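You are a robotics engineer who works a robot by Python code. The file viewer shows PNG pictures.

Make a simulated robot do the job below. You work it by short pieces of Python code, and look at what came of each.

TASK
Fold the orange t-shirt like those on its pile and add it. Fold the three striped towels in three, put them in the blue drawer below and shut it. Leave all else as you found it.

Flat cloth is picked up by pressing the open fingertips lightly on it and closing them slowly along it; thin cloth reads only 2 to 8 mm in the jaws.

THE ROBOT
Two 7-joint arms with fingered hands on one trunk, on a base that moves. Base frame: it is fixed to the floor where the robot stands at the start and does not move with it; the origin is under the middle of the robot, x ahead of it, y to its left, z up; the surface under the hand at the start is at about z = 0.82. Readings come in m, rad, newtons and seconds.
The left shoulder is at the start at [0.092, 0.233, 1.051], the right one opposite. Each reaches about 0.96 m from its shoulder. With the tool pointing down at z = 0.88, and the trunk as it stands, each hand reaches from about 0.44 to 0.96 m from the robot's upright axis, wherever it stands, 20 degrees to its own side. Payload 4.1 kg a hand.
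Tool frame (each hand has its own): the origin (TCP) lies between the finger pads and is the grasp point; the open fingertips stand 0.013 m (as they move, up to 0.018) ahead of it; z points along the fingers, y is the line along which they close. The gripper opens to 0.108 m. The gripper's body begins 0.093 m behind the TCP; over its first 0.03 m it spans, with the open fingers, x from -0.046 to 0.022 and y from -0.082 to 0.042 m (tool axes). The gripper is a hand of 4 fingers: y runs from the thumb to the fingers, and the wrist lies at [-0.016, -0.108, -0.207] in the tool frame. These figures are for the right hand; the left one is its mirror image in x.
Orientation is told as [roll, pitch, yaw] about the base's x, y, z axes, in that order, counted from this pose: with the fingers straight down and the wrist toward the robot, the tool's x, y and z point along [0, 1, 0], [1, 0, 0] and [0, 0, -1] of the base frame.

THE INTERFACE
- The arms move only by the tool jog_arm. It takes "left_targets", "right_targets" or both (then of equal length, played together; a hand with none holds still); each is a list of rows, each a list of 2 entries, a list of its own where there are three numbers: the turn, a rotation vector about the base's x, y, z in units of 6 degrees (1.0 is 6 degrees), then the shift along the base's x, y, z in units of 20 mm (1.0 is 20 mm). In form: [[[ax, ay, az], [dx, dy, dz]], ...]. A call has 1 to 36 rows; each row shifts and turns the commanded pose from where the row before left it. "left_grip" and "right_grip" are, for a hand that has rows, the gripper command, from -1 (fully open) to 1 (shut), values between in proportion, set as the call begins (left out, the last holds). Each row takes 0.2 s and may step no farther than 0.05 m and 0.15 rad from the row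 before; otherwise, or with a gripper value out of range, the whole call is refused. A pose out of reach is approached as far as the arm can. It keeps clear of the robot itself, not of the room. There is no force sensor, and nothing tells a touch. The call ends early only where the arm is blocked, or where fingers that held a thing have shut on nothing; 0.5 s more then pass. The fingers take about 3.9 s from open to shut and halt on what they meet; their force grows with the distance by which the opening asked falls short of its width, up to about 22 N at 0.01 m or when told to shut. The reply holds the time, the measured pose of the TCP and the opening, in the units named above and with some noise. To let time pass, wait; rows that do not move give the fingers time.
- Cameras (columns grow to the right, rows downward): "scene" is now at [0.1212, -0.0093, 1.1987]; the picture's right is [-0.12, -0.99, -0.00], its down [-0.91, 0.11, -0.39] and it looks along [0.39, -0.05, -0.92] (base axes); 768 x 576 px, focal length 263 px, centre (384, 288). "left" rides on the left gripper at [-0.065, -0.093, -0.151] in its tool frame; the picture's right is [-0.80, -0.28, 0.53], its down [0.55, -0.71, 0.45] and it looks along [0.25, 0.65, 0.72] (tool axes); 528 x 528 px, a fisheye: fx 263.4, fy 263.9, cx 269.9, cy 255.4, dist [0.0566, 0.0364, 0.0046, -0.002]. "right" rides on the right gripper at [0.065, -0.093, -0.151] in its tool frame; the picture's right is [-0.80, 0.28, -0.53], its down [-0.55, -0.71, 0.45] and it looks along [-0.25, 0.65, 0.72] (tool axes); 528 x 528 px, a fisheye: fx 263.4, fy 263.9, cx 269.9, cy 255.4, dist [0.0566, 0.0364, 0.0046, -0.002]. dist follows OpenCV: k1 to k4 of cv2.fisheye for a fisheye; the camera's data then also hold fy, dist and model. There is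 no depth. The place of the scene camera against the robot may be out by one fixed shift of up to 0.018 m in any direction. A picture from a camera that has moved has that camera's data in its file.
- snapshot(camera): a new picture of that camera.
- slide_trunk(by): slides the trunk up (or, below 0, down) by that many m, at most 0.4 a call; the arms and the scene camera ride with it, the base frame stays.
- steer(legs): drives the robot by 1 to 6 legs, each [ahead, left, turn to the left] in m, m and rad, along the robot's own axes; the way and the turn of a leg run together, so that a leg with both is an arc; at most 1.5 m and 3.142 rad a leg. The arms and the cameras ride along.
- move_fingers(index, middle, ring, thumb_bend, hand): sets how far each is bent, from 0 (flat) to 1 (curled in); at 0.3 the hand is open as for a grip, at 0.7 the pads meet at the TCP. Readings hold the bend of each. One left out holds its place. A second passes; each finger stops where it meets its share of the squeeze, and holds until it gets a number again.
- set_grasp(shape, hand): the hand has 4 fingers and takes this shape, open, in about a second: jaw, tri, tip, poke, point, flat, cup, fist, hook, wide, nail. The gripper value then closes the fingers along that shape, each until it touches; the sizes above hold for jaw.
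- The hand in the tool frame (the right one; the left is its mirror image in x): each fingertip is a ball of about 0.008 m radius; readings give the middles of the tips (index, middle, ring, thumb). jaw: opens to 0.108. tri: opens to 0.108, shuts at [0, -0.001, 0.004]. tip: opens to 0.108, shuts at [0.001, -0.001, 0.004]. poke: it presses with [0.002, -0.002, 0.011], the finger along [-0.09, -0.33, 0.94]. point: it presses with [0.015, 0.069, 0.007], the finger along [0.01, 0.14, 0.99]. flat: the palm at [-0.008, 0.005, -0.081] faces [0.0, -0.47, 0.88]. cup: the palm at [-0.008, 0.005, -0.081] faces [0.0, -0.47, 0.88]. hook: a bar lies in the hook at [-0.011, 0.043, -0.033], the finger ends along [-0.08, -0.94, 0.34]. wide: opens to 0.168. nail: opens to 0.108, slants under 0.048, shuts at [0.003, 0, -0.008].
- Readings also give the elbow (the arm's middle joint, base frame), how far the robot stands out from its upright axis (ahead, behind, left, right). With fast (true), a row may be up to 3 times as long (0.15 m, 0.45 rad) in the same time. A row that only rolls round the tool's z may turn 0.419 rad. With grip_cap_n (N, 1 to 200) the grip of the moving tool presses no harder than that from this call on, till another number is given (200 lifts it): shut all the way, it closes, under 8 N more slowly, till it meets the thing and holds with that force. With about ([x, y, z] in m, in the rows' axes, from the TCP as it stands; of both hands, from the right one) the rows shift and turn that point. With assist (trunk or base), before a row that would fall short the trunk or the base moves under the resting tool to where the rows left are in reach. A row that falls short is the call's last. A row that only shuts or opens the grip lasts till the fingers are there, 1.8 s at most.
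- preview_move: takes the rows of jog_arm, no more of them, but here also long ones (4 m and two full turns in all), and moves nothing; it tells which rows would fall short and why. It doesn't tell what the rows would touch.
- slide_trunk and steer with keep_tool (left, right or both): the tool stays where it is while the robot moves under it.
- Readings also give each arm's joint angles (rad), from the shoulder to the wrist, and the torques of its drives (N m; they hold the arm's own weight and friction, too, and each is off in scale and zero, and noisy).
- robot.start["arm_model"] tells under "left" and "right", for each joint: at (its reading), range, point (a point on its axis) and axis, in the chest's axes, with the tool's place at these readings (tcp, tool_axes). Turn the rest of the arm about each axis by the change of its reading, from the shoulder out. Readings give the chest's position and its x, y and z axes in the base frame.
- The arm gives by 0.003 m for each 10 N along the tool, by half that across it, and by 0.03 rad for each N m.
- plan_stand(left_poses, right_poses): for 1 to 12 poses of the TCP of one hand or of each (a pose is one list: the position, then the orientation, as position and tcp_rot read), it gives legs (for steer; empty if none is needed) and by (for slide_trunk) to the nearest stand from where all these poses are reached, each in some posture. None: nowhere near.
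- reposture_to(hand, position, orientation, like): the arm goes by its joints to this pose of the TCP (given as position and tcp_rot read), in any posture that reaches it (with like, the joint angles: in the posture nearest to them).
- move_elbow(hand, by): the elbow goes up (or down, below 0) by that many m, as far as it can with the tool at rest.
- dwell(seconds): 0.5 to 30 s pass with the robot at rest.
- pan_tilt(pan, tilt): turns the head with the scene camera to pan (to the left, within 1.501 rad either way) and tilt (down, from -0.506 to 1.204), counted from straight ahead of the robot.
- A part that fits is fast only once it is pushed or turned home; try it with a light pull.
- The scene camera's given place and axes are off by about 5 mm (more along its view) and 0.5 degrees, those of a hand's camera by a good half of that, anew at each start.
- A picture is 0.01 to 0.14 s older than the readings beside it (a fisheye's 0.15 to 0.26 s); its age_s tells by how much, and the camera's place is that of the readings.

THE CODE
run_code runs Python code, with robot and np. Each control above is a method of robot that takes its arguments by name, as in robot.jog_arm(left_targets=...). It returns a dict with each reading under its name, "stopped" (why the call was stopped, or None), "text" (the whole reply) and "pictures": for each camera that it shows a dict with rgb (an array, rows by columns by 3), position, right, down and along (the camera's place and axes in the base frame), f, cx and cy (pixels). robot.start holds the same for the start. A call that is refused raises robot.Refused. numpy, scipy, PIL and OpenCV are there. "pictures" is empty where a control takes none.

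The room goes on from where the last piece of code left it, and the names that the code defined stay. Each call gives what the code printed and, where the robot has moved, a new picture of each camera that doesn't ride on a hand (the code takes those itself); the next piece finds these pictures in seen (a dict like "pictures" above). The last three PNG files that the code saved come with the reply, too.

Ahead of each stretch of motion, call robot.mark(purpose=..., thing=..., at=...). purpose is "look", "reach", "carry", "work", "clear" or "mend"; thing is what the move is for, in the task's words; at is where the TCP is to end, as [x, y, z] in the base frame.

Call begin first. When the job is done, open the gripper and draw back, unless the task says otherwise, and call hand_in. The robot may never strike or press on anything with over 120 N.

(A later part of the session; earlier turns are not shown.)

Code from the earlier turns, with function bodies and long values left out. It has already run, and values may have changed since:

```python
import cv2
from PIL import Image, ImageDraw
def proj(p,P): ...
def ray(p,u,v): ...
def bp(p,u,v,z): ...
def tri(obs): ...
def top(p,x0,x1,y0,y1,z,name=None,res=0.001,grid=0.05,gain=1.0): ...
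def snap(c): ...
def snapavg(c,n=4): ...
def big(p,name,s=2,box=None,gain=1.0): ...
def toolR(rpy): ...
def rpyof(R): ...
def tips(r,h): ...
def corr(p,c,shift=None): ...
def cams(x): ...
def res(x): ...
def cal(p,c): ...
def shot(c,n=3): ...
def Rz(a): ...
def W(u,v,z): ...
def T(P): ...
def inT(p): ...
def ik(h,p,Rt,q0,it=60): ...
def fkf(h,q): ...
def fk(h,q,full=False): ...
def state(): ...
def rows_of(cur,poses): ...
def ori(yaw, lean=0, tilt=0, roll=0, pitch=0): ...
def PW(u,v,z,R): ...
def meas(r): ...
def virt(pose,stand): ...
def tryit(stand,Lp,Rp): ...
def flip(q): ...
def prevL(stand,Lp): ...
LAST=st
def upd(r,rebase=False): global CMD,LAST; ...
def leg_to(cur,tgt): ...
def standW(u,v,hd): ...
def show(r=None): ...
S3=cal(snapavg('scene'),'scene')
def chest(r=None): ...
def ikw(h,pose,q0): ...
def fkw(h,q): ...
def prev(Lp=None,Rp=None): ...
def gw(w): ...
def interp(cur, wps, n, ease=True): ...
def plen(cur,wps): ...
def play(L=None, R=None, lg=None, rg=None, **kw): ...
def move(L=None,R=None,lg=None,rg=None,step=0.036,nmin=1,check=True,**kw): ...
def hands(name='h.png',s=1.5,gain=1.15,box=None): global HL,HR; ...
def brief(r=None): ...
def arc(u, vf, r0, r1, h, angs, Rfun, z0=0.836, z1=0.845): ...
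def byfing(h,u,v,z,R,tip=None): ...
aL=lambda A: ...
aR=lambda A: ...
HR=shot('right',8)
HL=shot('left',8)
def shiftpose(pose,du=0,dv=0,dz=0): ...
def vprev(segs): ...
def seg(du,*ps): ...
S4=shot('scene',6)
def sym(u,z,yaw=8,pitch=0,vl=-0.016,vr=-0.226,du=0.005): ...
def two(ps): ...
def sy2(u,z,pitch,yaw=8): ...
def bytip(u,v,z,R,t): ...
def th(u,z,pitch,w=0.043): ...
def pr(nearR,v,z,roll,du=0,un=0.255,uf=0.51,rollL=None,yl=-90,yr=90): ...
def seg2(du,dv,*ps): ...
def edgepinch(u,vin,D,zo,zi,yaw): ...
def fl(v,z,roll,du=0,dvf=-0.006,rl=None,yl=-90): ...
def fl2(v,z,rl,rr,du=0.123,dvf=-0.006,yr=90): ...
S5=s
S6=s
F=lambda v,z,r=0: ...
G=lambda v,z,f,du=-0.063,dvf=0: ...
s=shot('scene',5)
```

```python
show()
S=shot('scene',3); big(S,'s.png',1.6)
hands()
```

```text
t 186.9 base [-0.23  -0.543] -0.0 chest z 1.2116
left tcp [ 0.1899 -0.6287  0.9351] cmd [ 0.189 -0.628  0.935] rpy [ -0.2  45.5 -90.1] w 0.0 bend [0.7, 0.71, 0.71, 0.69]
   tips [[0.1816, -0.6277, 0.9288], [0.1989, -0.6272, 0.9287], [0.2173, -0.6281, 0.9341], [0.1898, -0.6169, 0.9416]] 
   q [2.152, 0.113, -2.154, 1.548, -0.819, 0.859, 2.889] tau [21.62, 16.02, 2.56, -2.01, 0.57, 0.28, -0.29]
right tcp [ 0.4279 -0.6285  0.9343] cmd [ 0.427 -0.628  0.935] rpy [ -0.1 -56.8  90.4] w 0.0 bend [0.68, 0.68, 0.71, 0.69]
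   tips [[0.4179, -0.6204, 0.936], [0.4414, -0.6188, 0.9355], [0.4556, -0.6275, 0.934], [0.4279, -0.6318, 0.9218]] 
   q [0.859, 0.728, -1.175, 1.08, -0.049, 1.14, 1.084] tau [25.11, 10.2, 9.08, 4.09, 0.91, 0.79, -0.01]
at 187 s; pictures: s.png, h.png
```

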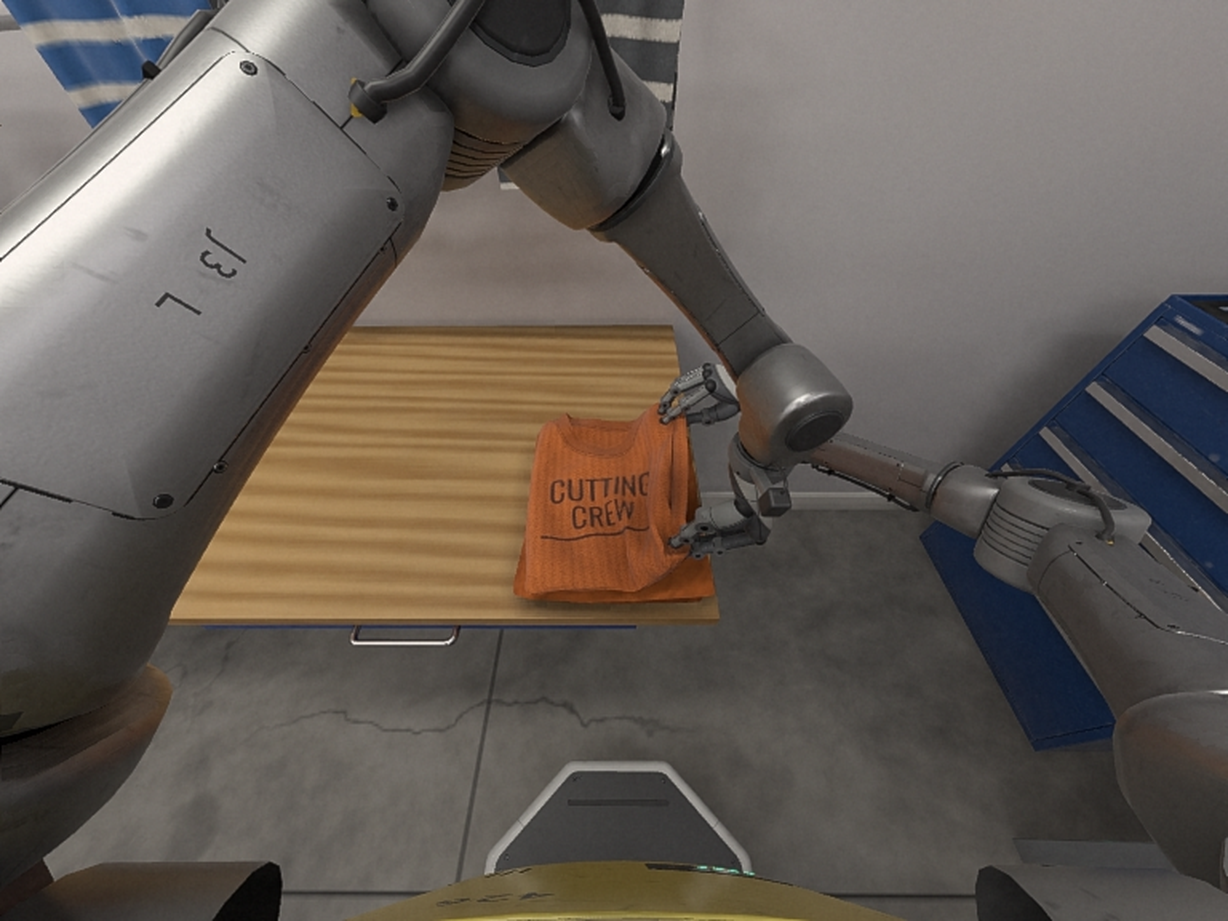

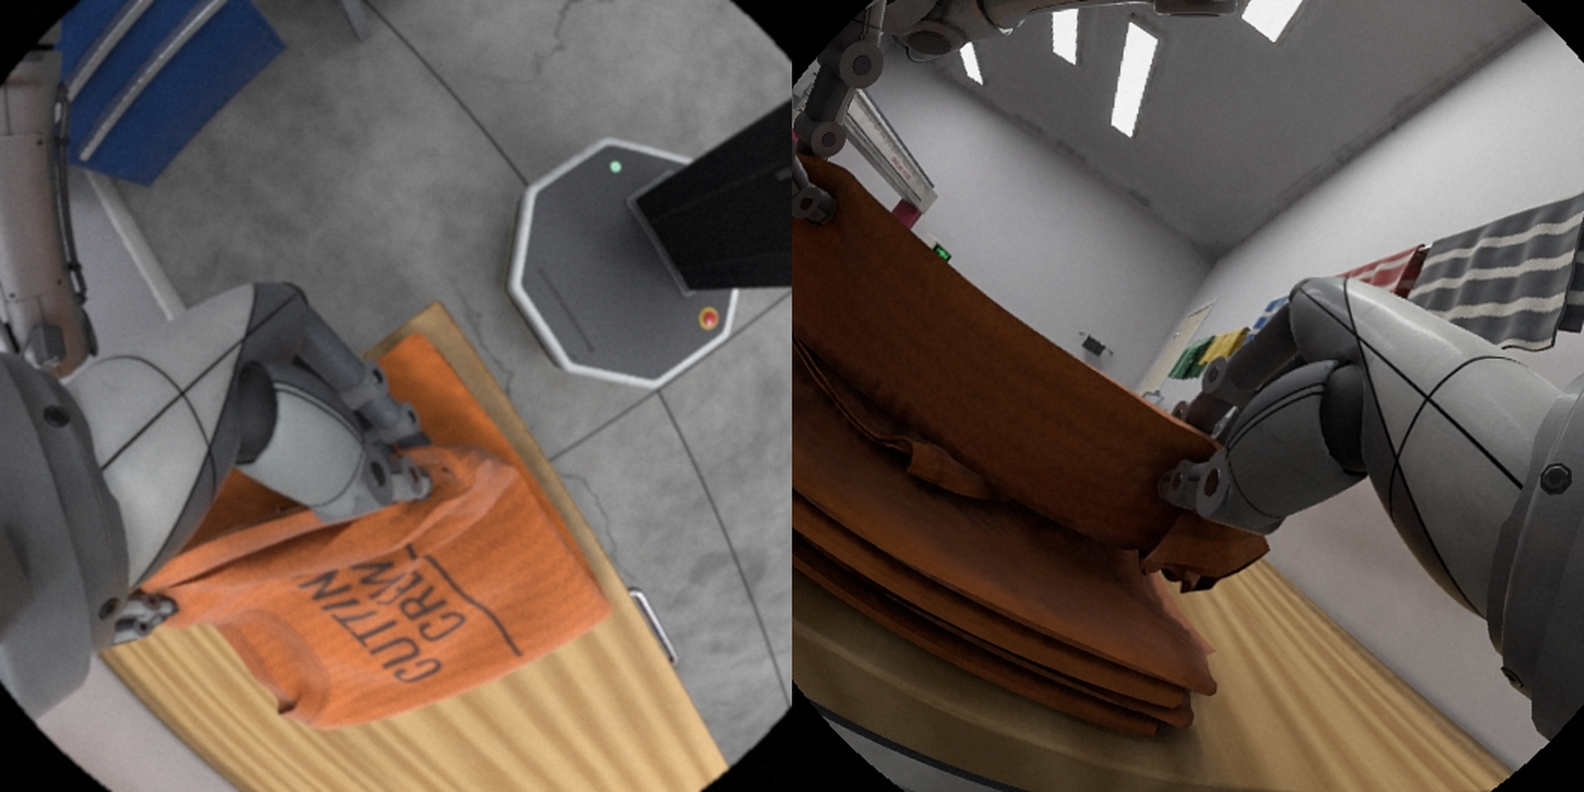

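```python
L,R=two([G(-0.642,0.915,1),G(-0.652,0.89,1)])
robot.mark(purpose='carry',thing='orange t-shirt',at=[float(x) for x in R[-1][0]])
r=move(L,R,step=0.015)
brief()
S=shot('scene',3); top(inT(S),0.08,0.6,-0.8,-0.3,0.87,'s.png',res=0.0006)
hands()
```

```text
left tcp [ 0.1897 -0.6532  0.8895] cmd [ 0.189 -0.652  0.89 ] w 0.0 tipz [0.8833 0.8832 0.8887 0.8966] tool [ 0.0038  0.0051  0.0035  0.0055 -0.0129  0.0038] tau [22.6, 15.25, 2.34, -1.92, 0.59, 0.28, -0.28]
right tcp [ 0.4273 -0.6526  0.8893] cmd [ 0.427 -0.652  0.89 ] w 0.0 tipz [0.8916 0.8919 0.889  0.8766] tool [ 0.0056  0.0051  0.0066  0.0063 -0.0123  0.0041] tau [25.5, 10.25, 7.8, 3.65, 0.79, 0.71, 0.07]
at 188 s; pictures: scene, s.png, h.png
```

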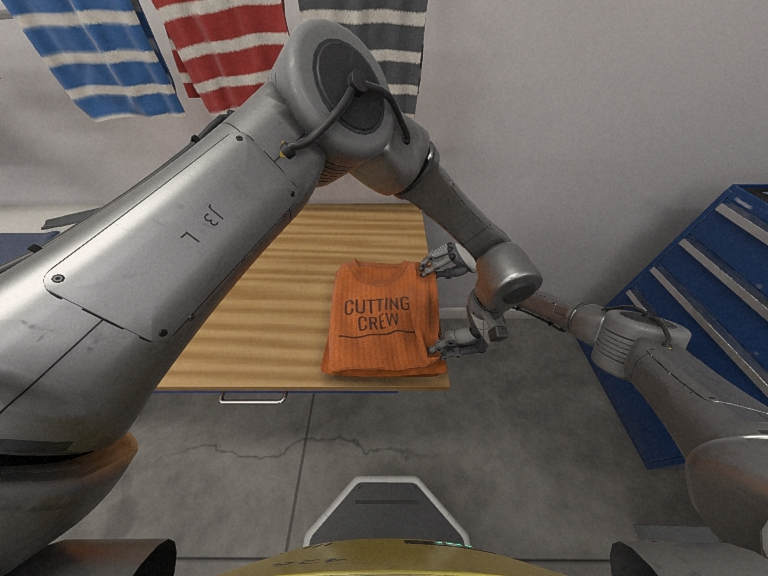

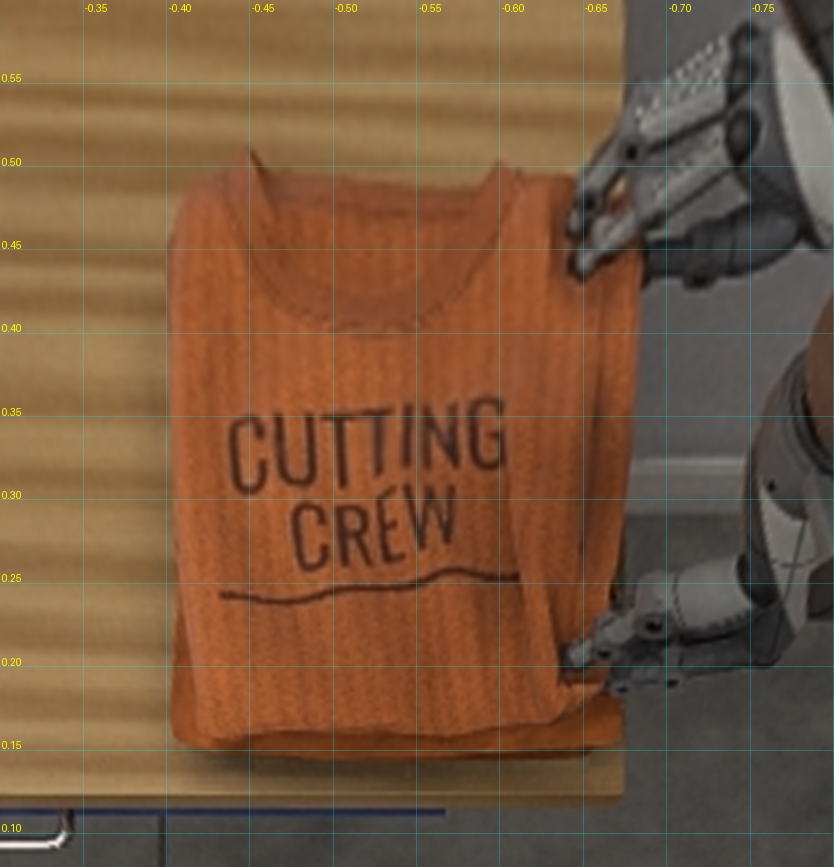

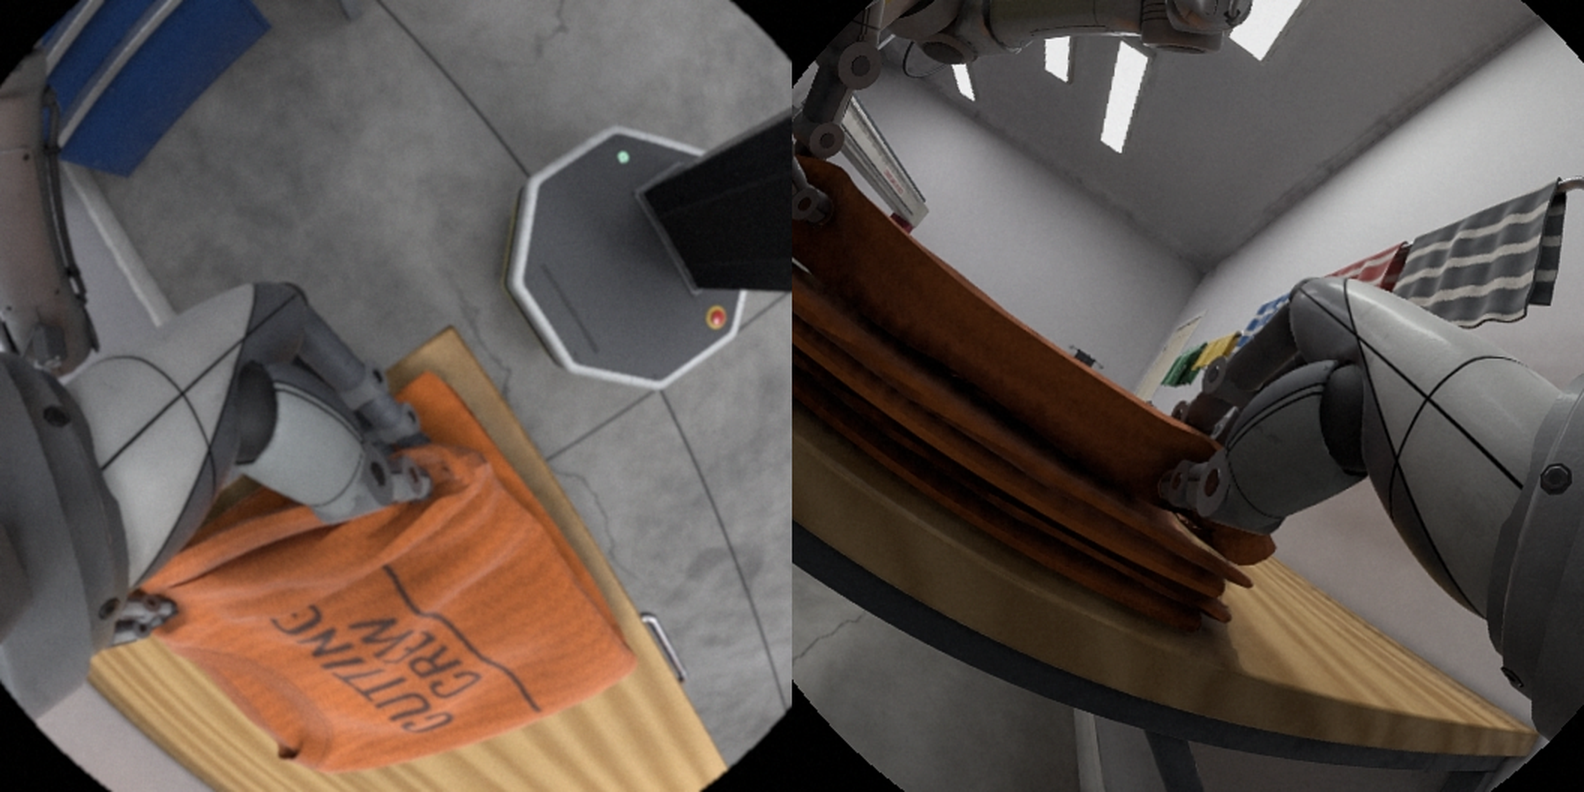

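```python
Ls=[G(-0.655,0.891,1)[0],G(-0.658,0.892,1)[0],G(-0.660,0.893,1)[0],G(-0.660,0.893,1)[0],G(-0.660,0.893,1)[0],G(-0.668,0.894,1)[0],G(-0.682,0.896,1)[0],G(-0.70,0.90,1)[0],G(-0.715,0.915,1)[0]]
Rs=[G(-0.654,0.892,1)[1],G(-0.655,0.895,1)[1],G(-0.655,0.897,1)[1],G(-0.655,0.898,1)[1],G(-0.655,0.898,1)[1],G(-0.665,0.898,1)[1],G(-0.682,0.899,1)[1],G(-0.70,0.902,1)[1],G(-0.72,0.915,1)[1]]
o=prev(Ls,Rs); print(o)
robot.mark(purpose='clear',thing='orange t-shirt',at=[float(x) for x in Rs[-1][0]])
if 'every row is in reach' in o:
    r=play(Ls,Rs,lg=gw(0.028),rg=gw(0.028))
brief()
S=shot('scene',3); top(inT(S),0.08,0.6,-0.8,-0.3,0.87,'s.png',res=0.0006)
hands()
```

```text
every row is in reach
left tcp [ 0.1899 -0.7166  0.9147] cmd [ 0.189 -0.715  0.915] w 0.0266 tipz [0.8952 0.8947 0.8981 0.9299] tool [ 0.0221  0.0045  0.0216  0.0058 -0.0232  0.0032] tau [22.63, 15.4, 3.64, -1.01, 0.65, 0.18, -0.25]
right tcp [ 0.4273 -0.7215  0.9142] cmd [ 0.427 -0.72   0.915] w 0.029 tipz [0.9302 0.9319 0.9331 0.893 ] tool [ 0.0207  0.0038  0.0224  0.0033 -0.0226  0.0032] tau [25.95, 12.23, 7.52, 2.85, 0.93, 0.74, 0.07]
at 191 s; pictures: scene, s.png, h.png
```

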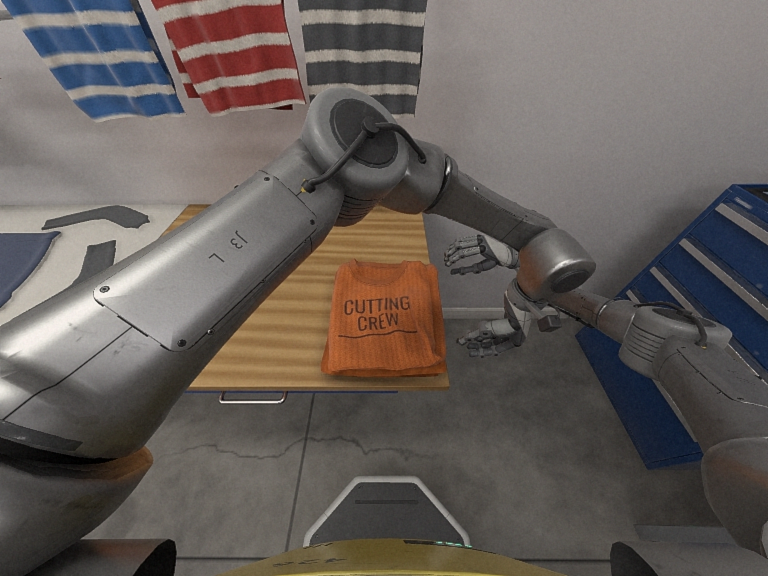

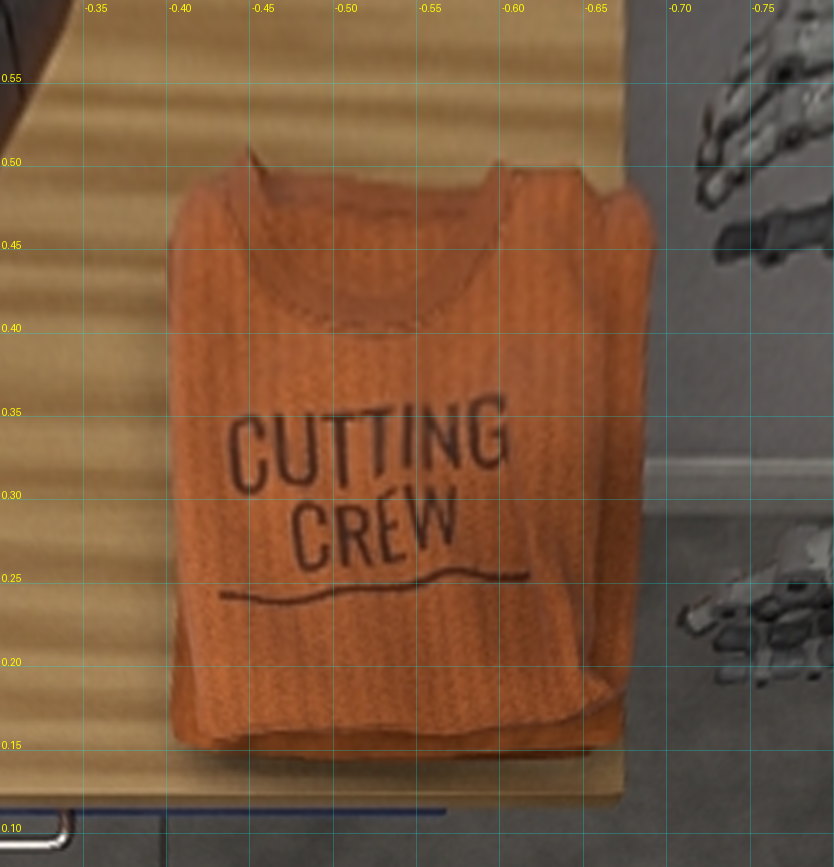

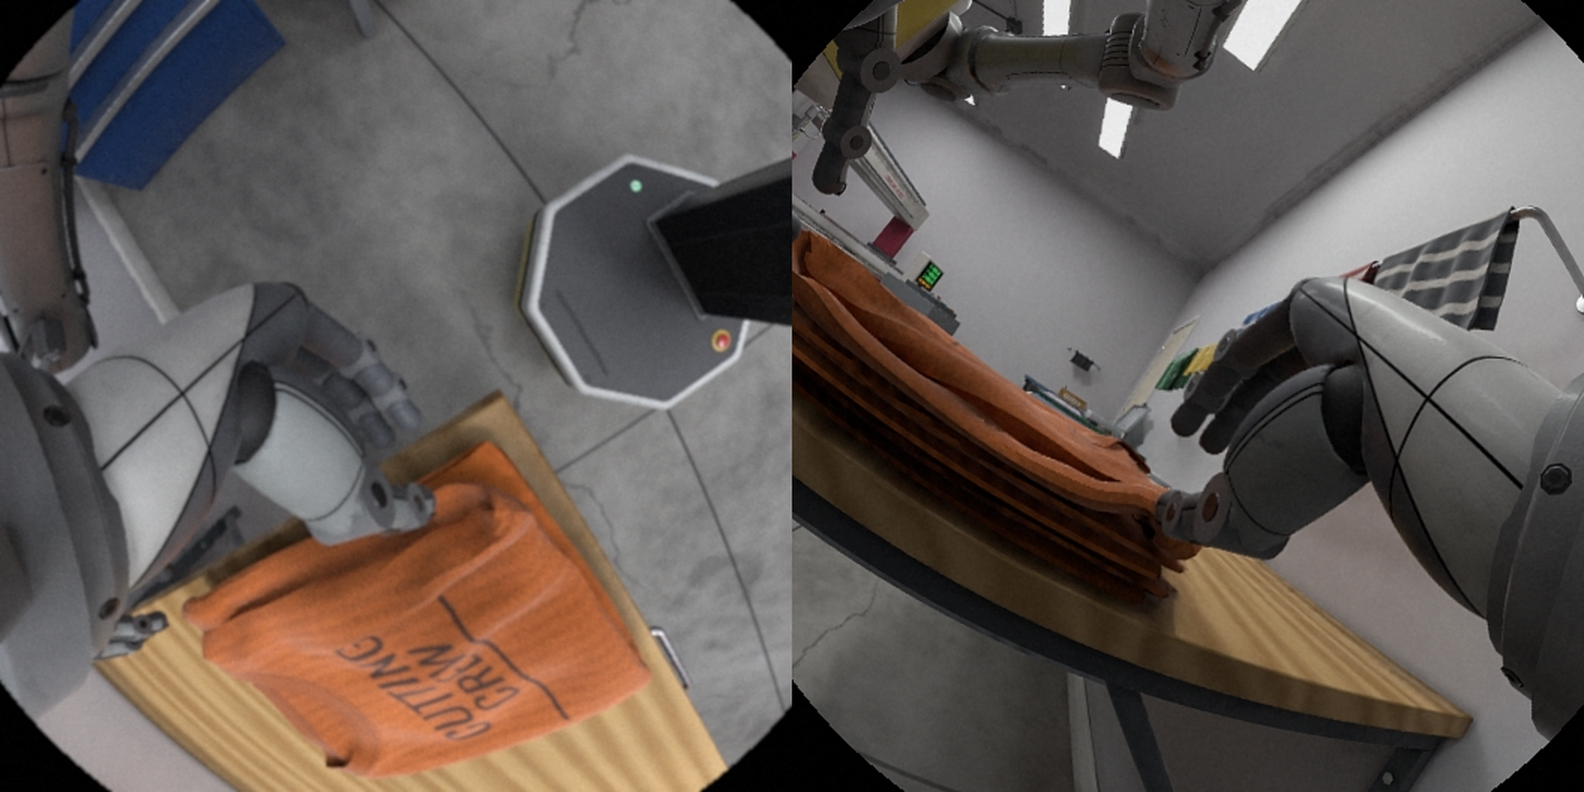

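```python
big(HR,'a.png',3.2,(0,120,320,440),1.9)
big(HL,'b.png',3.0,(100,260,480,528),1.1)
big(S,'c.png',6,(305,245,465,395),1.2)
```

```text
at 191 s; pictures: a.png, b.png, c.png
```

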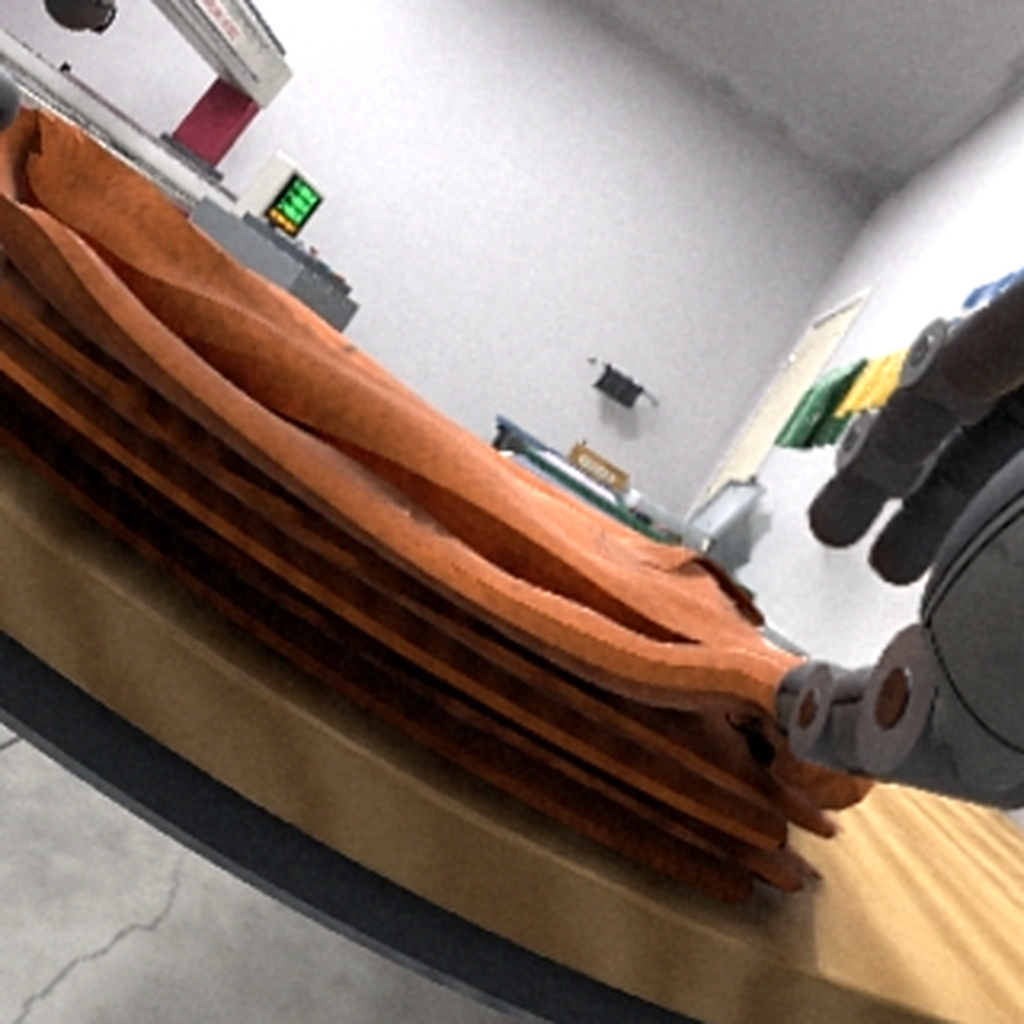

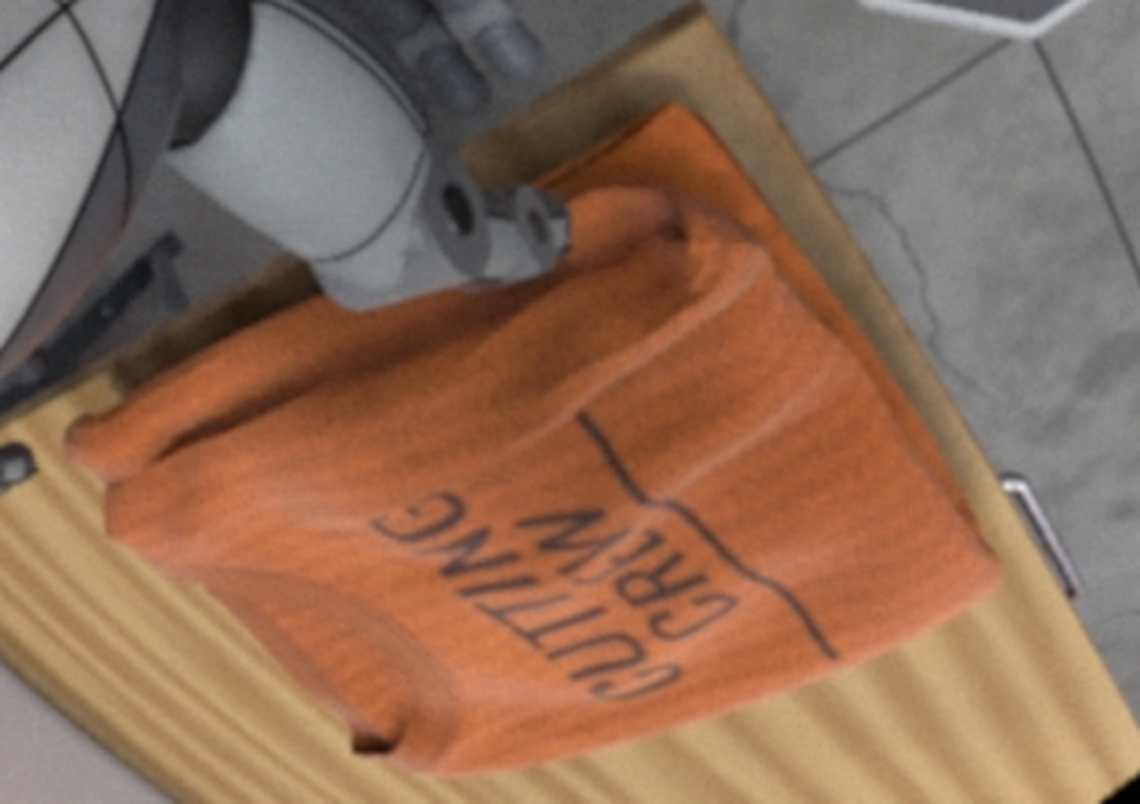

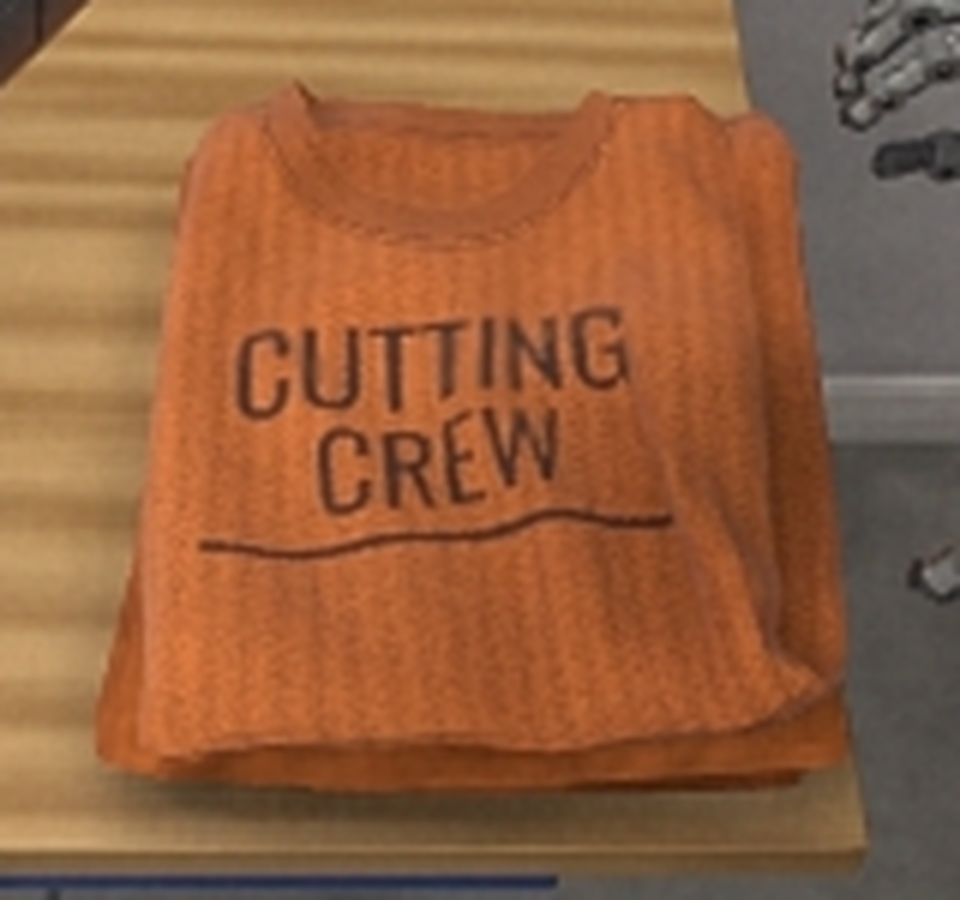

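```python
res=tri([(S,434.7,354.2),(HL,328.3,338.3),(HR,11.9,166.9)]); print(res)
S7=S; HR7=HR; HL7=HL
big(HR,'a.png',4,(330,110,528,260),1.6)
big(S,'b.png',2.5,(0,0,460,160),1.2)
```

```text
(array([ 0.2859, -0.6143,  0.8913]), [[2.7, 2.6], [-1.4, 9.0], [-0.7, 2.5]])
at 191 s; pictures: a.png, b.png
```

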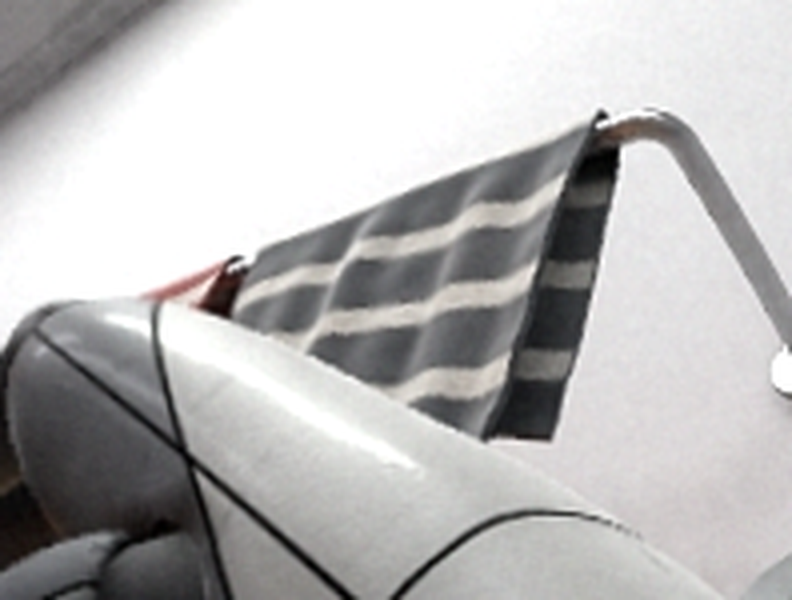

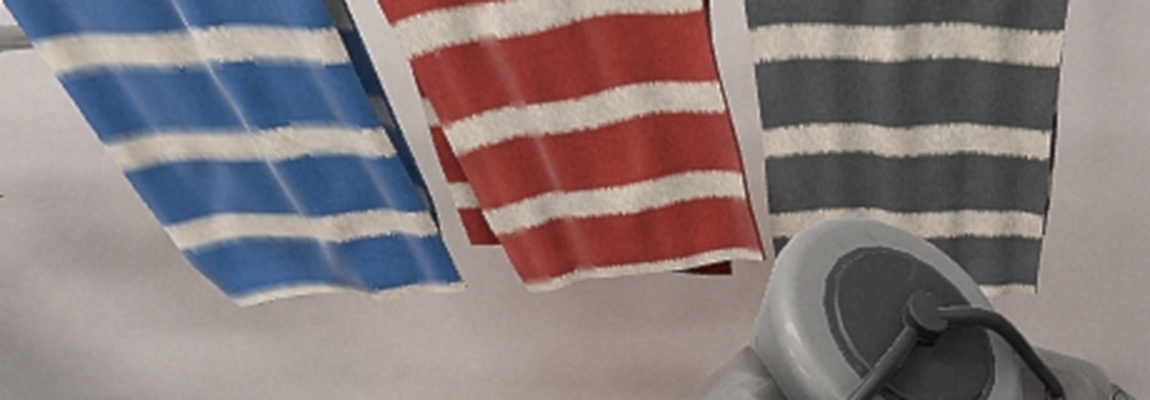

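```python
for h in ('left','right'):
    print(h, robot.start['arm_model'][h])
for n in ('S3','S4','S5','S6','S7'):
    p=globals()[n]; print(n,T(p['position']),np.round(T(p['along']),2))
I=Image.new('RGB',(1536,1152))
for i,n in enumerate(('S3','S4','S5','S6')):
    I.paste(Image.fromarray(np.clip(globals()[n]['rgb'],0,255).astype(np.uint8)),((i%2)*768,(i//2)*576))
I.save('a.png')
print(LAST['text'])
```

```text
left {'at': [1.46695, 0.99868, -0.98768, 2.28394, 1.19363, -1.71217, 1.52821], 'range': [[-1.15192, 2.96706], [-0.40143, 2.56563], [-2.56563, 2.56563], [0.03491, 2.51327], [-2.86234, 2.86234], [-2.00713, 2.00713], [-3.00197, 3.00197]], 'point': [[0.0662, 0.1668, 0.0004], [0.0878, 0.2346, 0.019], [0.1752, 0.3079, 0.0324], [0.3978, 0.4551, 0.0725], [0.4227, 0.3502, 0.0958], [0.4629, 0.1311, 0.1664], [0.4962, 0.131, 0.1226]], 'axis': [[0.0011, -0.9557, -0.2945], [0.1002, -0.2929, 0.9509], [-0.7611, -0.6381, -0.1163], [0.2692, -0.1475, -0.9517], [0.0516, 0.989, -0.1387], [-0.795, -0.0434, -0.6051], [-0.6057, 0.0007, 0.7957]], 'slides': [False, False, False, False, False, False, False], 'tcp': [0.5721, 0.1147, -0.0401], 'tool_axes': [[-0.0002, 1.0, -0.0011], [1.0, 0.0002, 0.0048], [0.0048, -0.0011, -1.0]]}
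right {'at': [0.99239, 1.62176, -0.47927, 1.83294, -1.61268, 1.40953, -2.61503], 'range': [[-1.15192, 2.96706], [-0.40143, 2.56563], [-2.56563, 2.56563], [0.03491, 2.51327], [-2.86234, 2.86234], [-2.00713, 2.00713], [-3.00197, 3.00197]], 'point': [[0.0662, -0.1646, 0.0007], [0.0844, -0.2352, 0.0103], [0.108, -0.3461, 0.0286], [0.1902, -0.5968, 0.0854], [0.2854, -0.5716, 0.135], [0.4332, -0.4035, 0.2024], [0.4666, -0.4035, 0.1587]], 'axis': [[-0.0011, -0.955, 0.2965], [-0.5437, -0.2483, -0.8017], [0.2058, -0.9655, 0.1594], [-0.4713, 0.045, 0.8808], [0.775, 0.4978, 0.3893], [-0.4009, 0.8635, -0.3061], [0.6066, -0.0002, -0.795]], 'slides': [False, False, False, False, False, False, False], 'tcp': [0.5427, -0.3874, -0.0039], 'tool_axes': [[-0.0015, 1.0, -0.0014], [1.0, 0.0015, 0.006], [0.006, -0.0014, -1.0]]}
S3 [ 0.0915 -0.1153  1.3363] [ 0.54  0.01 -0.84]
S4 [-0.3224 -0.117   1.4058] [ 0.94  0.01 -0.35]
S5 [ 0.1089 -0.1356  1.6093] [ 0.66  0.01 -0.76]
S6 [-0.0763 -0.5402  1.6093] [ 0.66  0.   -0.76]
S7 [-0.0778 -0.5433  1.4094] [ 0.66  0.   -0.75]
t: 191.1
left_position: [0.3079, -0.6744, 0.9147]
left_tcp_rot: [0.0, 0.841, -1.4]
left_width: 0.0266
left_shape: jaw
left_bend: [0.59, 0.59, 0.6, 0.6]
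left_fingertips: [[-0.0097, 0.0221, 0.0045], [0.0103, 0.0216, 0.0058], [0.0268, 0.0224, -0.0002], [0.0008, -0.0232, 0.0032]]
left_joint angles: [1.888, -0.058, -1.843, 1.157, -1.122, 1.248, 2.998]
left_joint torques: [22.63, 15.4, 3.64, -1.01, 0.65, 0.18, -0.25]
left_elbow: [0.273, -0.46, 1.287]
right_position: [0.5428, -0.6392, 0.9142]
right_tcp_rot: [-0.002, -1.045, 1.745]
right_width: 0.029
right_shape: jaw
right_bend: [0.6, 0.6, 0.6, 0.59]
right_fingertips: [[0.0074, 0.0207, 0.0038], [-0.0103, 0.0224, 0.0033], [-0.0277, 0.022, 0.0003], [-0.0001, -0.0226, 0.0032]]
right_joint angles: [0.82, 0.757, -1.178, 0.874, 0.005, 1.41, 1.033]
right_joint torques: [25.95, 12.23, 7.52, 2.85, 0.93, 0.74, 0.07]
right_elbow: [0.287, -0.953, 1.037]
left joints allow a turn about the tool's z of: [0.698, 0.0]
right joints allow a turn about the tool's z of: [2.443, -0.524]
trunk travel left (down, up): [-0.718, 0.222]
robot x, y, heading: [-0.1349, -0.5742, 0.169]
stands out: [0.73, 0.29, 0.32, 0.52]
chest position: [-0.132, -0.5788, 1.2115]
chest axes: [[0.9857, 0.1685, -0.0042], [-0.1685, 0.9857, 0.0027], [0.0046, -0.002, 1.0]]
head pan, tilt: [-0.002, 0.85]
at 191 s; pictures: a.png
```

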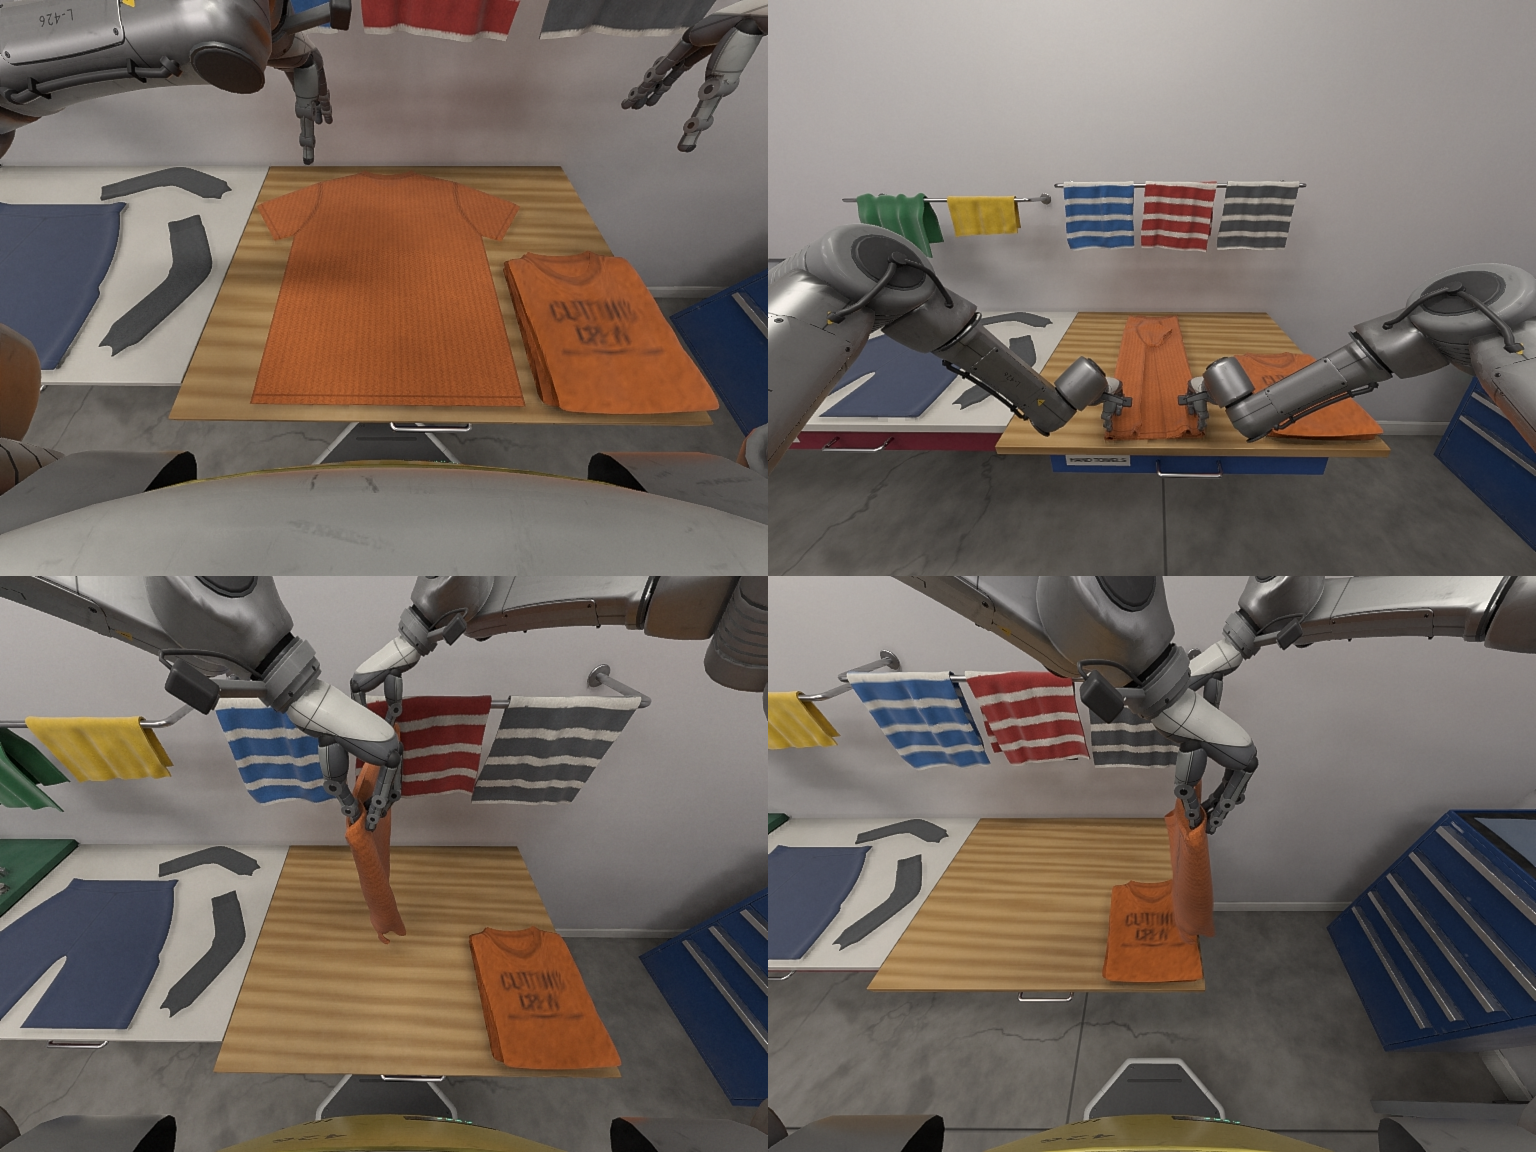

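```python
def front(p,u,v0,v1,z0,z1,name=None,res=0.001,grid=0.05,gain=1.0):
    p=inT(p)
    zs=np.arange(z1,z0,-res); vs=np.arange(v1,v0,-res)
    Z,V=np.meshgrid(zs,vs,indexing='ij'); uv=proj(p,np.stack([np.full_like(Z,u),V,Z],-1)).astype(np.float32)
    im=cv2.remap(np.ascontiguousarray(p['rgb']),uv[...,0],uv[...,1],cv2.INTER_CUBIC)
    im=np.clip(im.astype(float)*gain,0,255).astype(np.uint8)
    I=Image.fromarray(im); D=ImageDraw.Draw(I,'RGBA')
    if grid:
        for z in np.arange(np.ceil(z0/grid)*grid,z1,grid):
            r=(z1-z)/res; D.line([(0,r),(I.width,r)],fill=(0,255,255,60)); D.text((2,r-11),f'{z:.2f}',fill=(255,255,0,255))
        for y in np.arange(np.ceil(v0/grid)*grid,v1,grid):
            c=(v1-y)/res; D.line([(c,0),(c,I.height)],fill=(0,255,255,60)); D.text((c+2,2),f'{y:.2f}',fill=(255,255,0,255))
    if name: I.save(name)
    return I
def stack(ims,name,horiz=False):
    if horiz:
        I=Image.new('RGB',(sum(i.width for i in ims),max(i.height for i in ims))); x=0
        for i in ims: I.paste(i,(x,0)); x+=i.width
    else:
        I=Image.new('RGB',(max(i.width for i in ims),sum(i.height for i in ims))); y=0
        for i in ims: I.paste(i,(0,y)); y+=i.height
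    I.save(name)
stack([front(p,0.74,-0.8,0.4,1.08,1.48,gain=1.2) for p in (S4,S5,S6)],'a.png')
stack([front(p,0.74,-0.8,0.4,1.08,1.48,gain=1.2) for p in (S3,S7)]+[front(HR7,0.74,-0.8,0.4,1.08,1.48,gain=1.5)],'b.png')
```

```text
at 191 s; pictures: a.png, b.png
```

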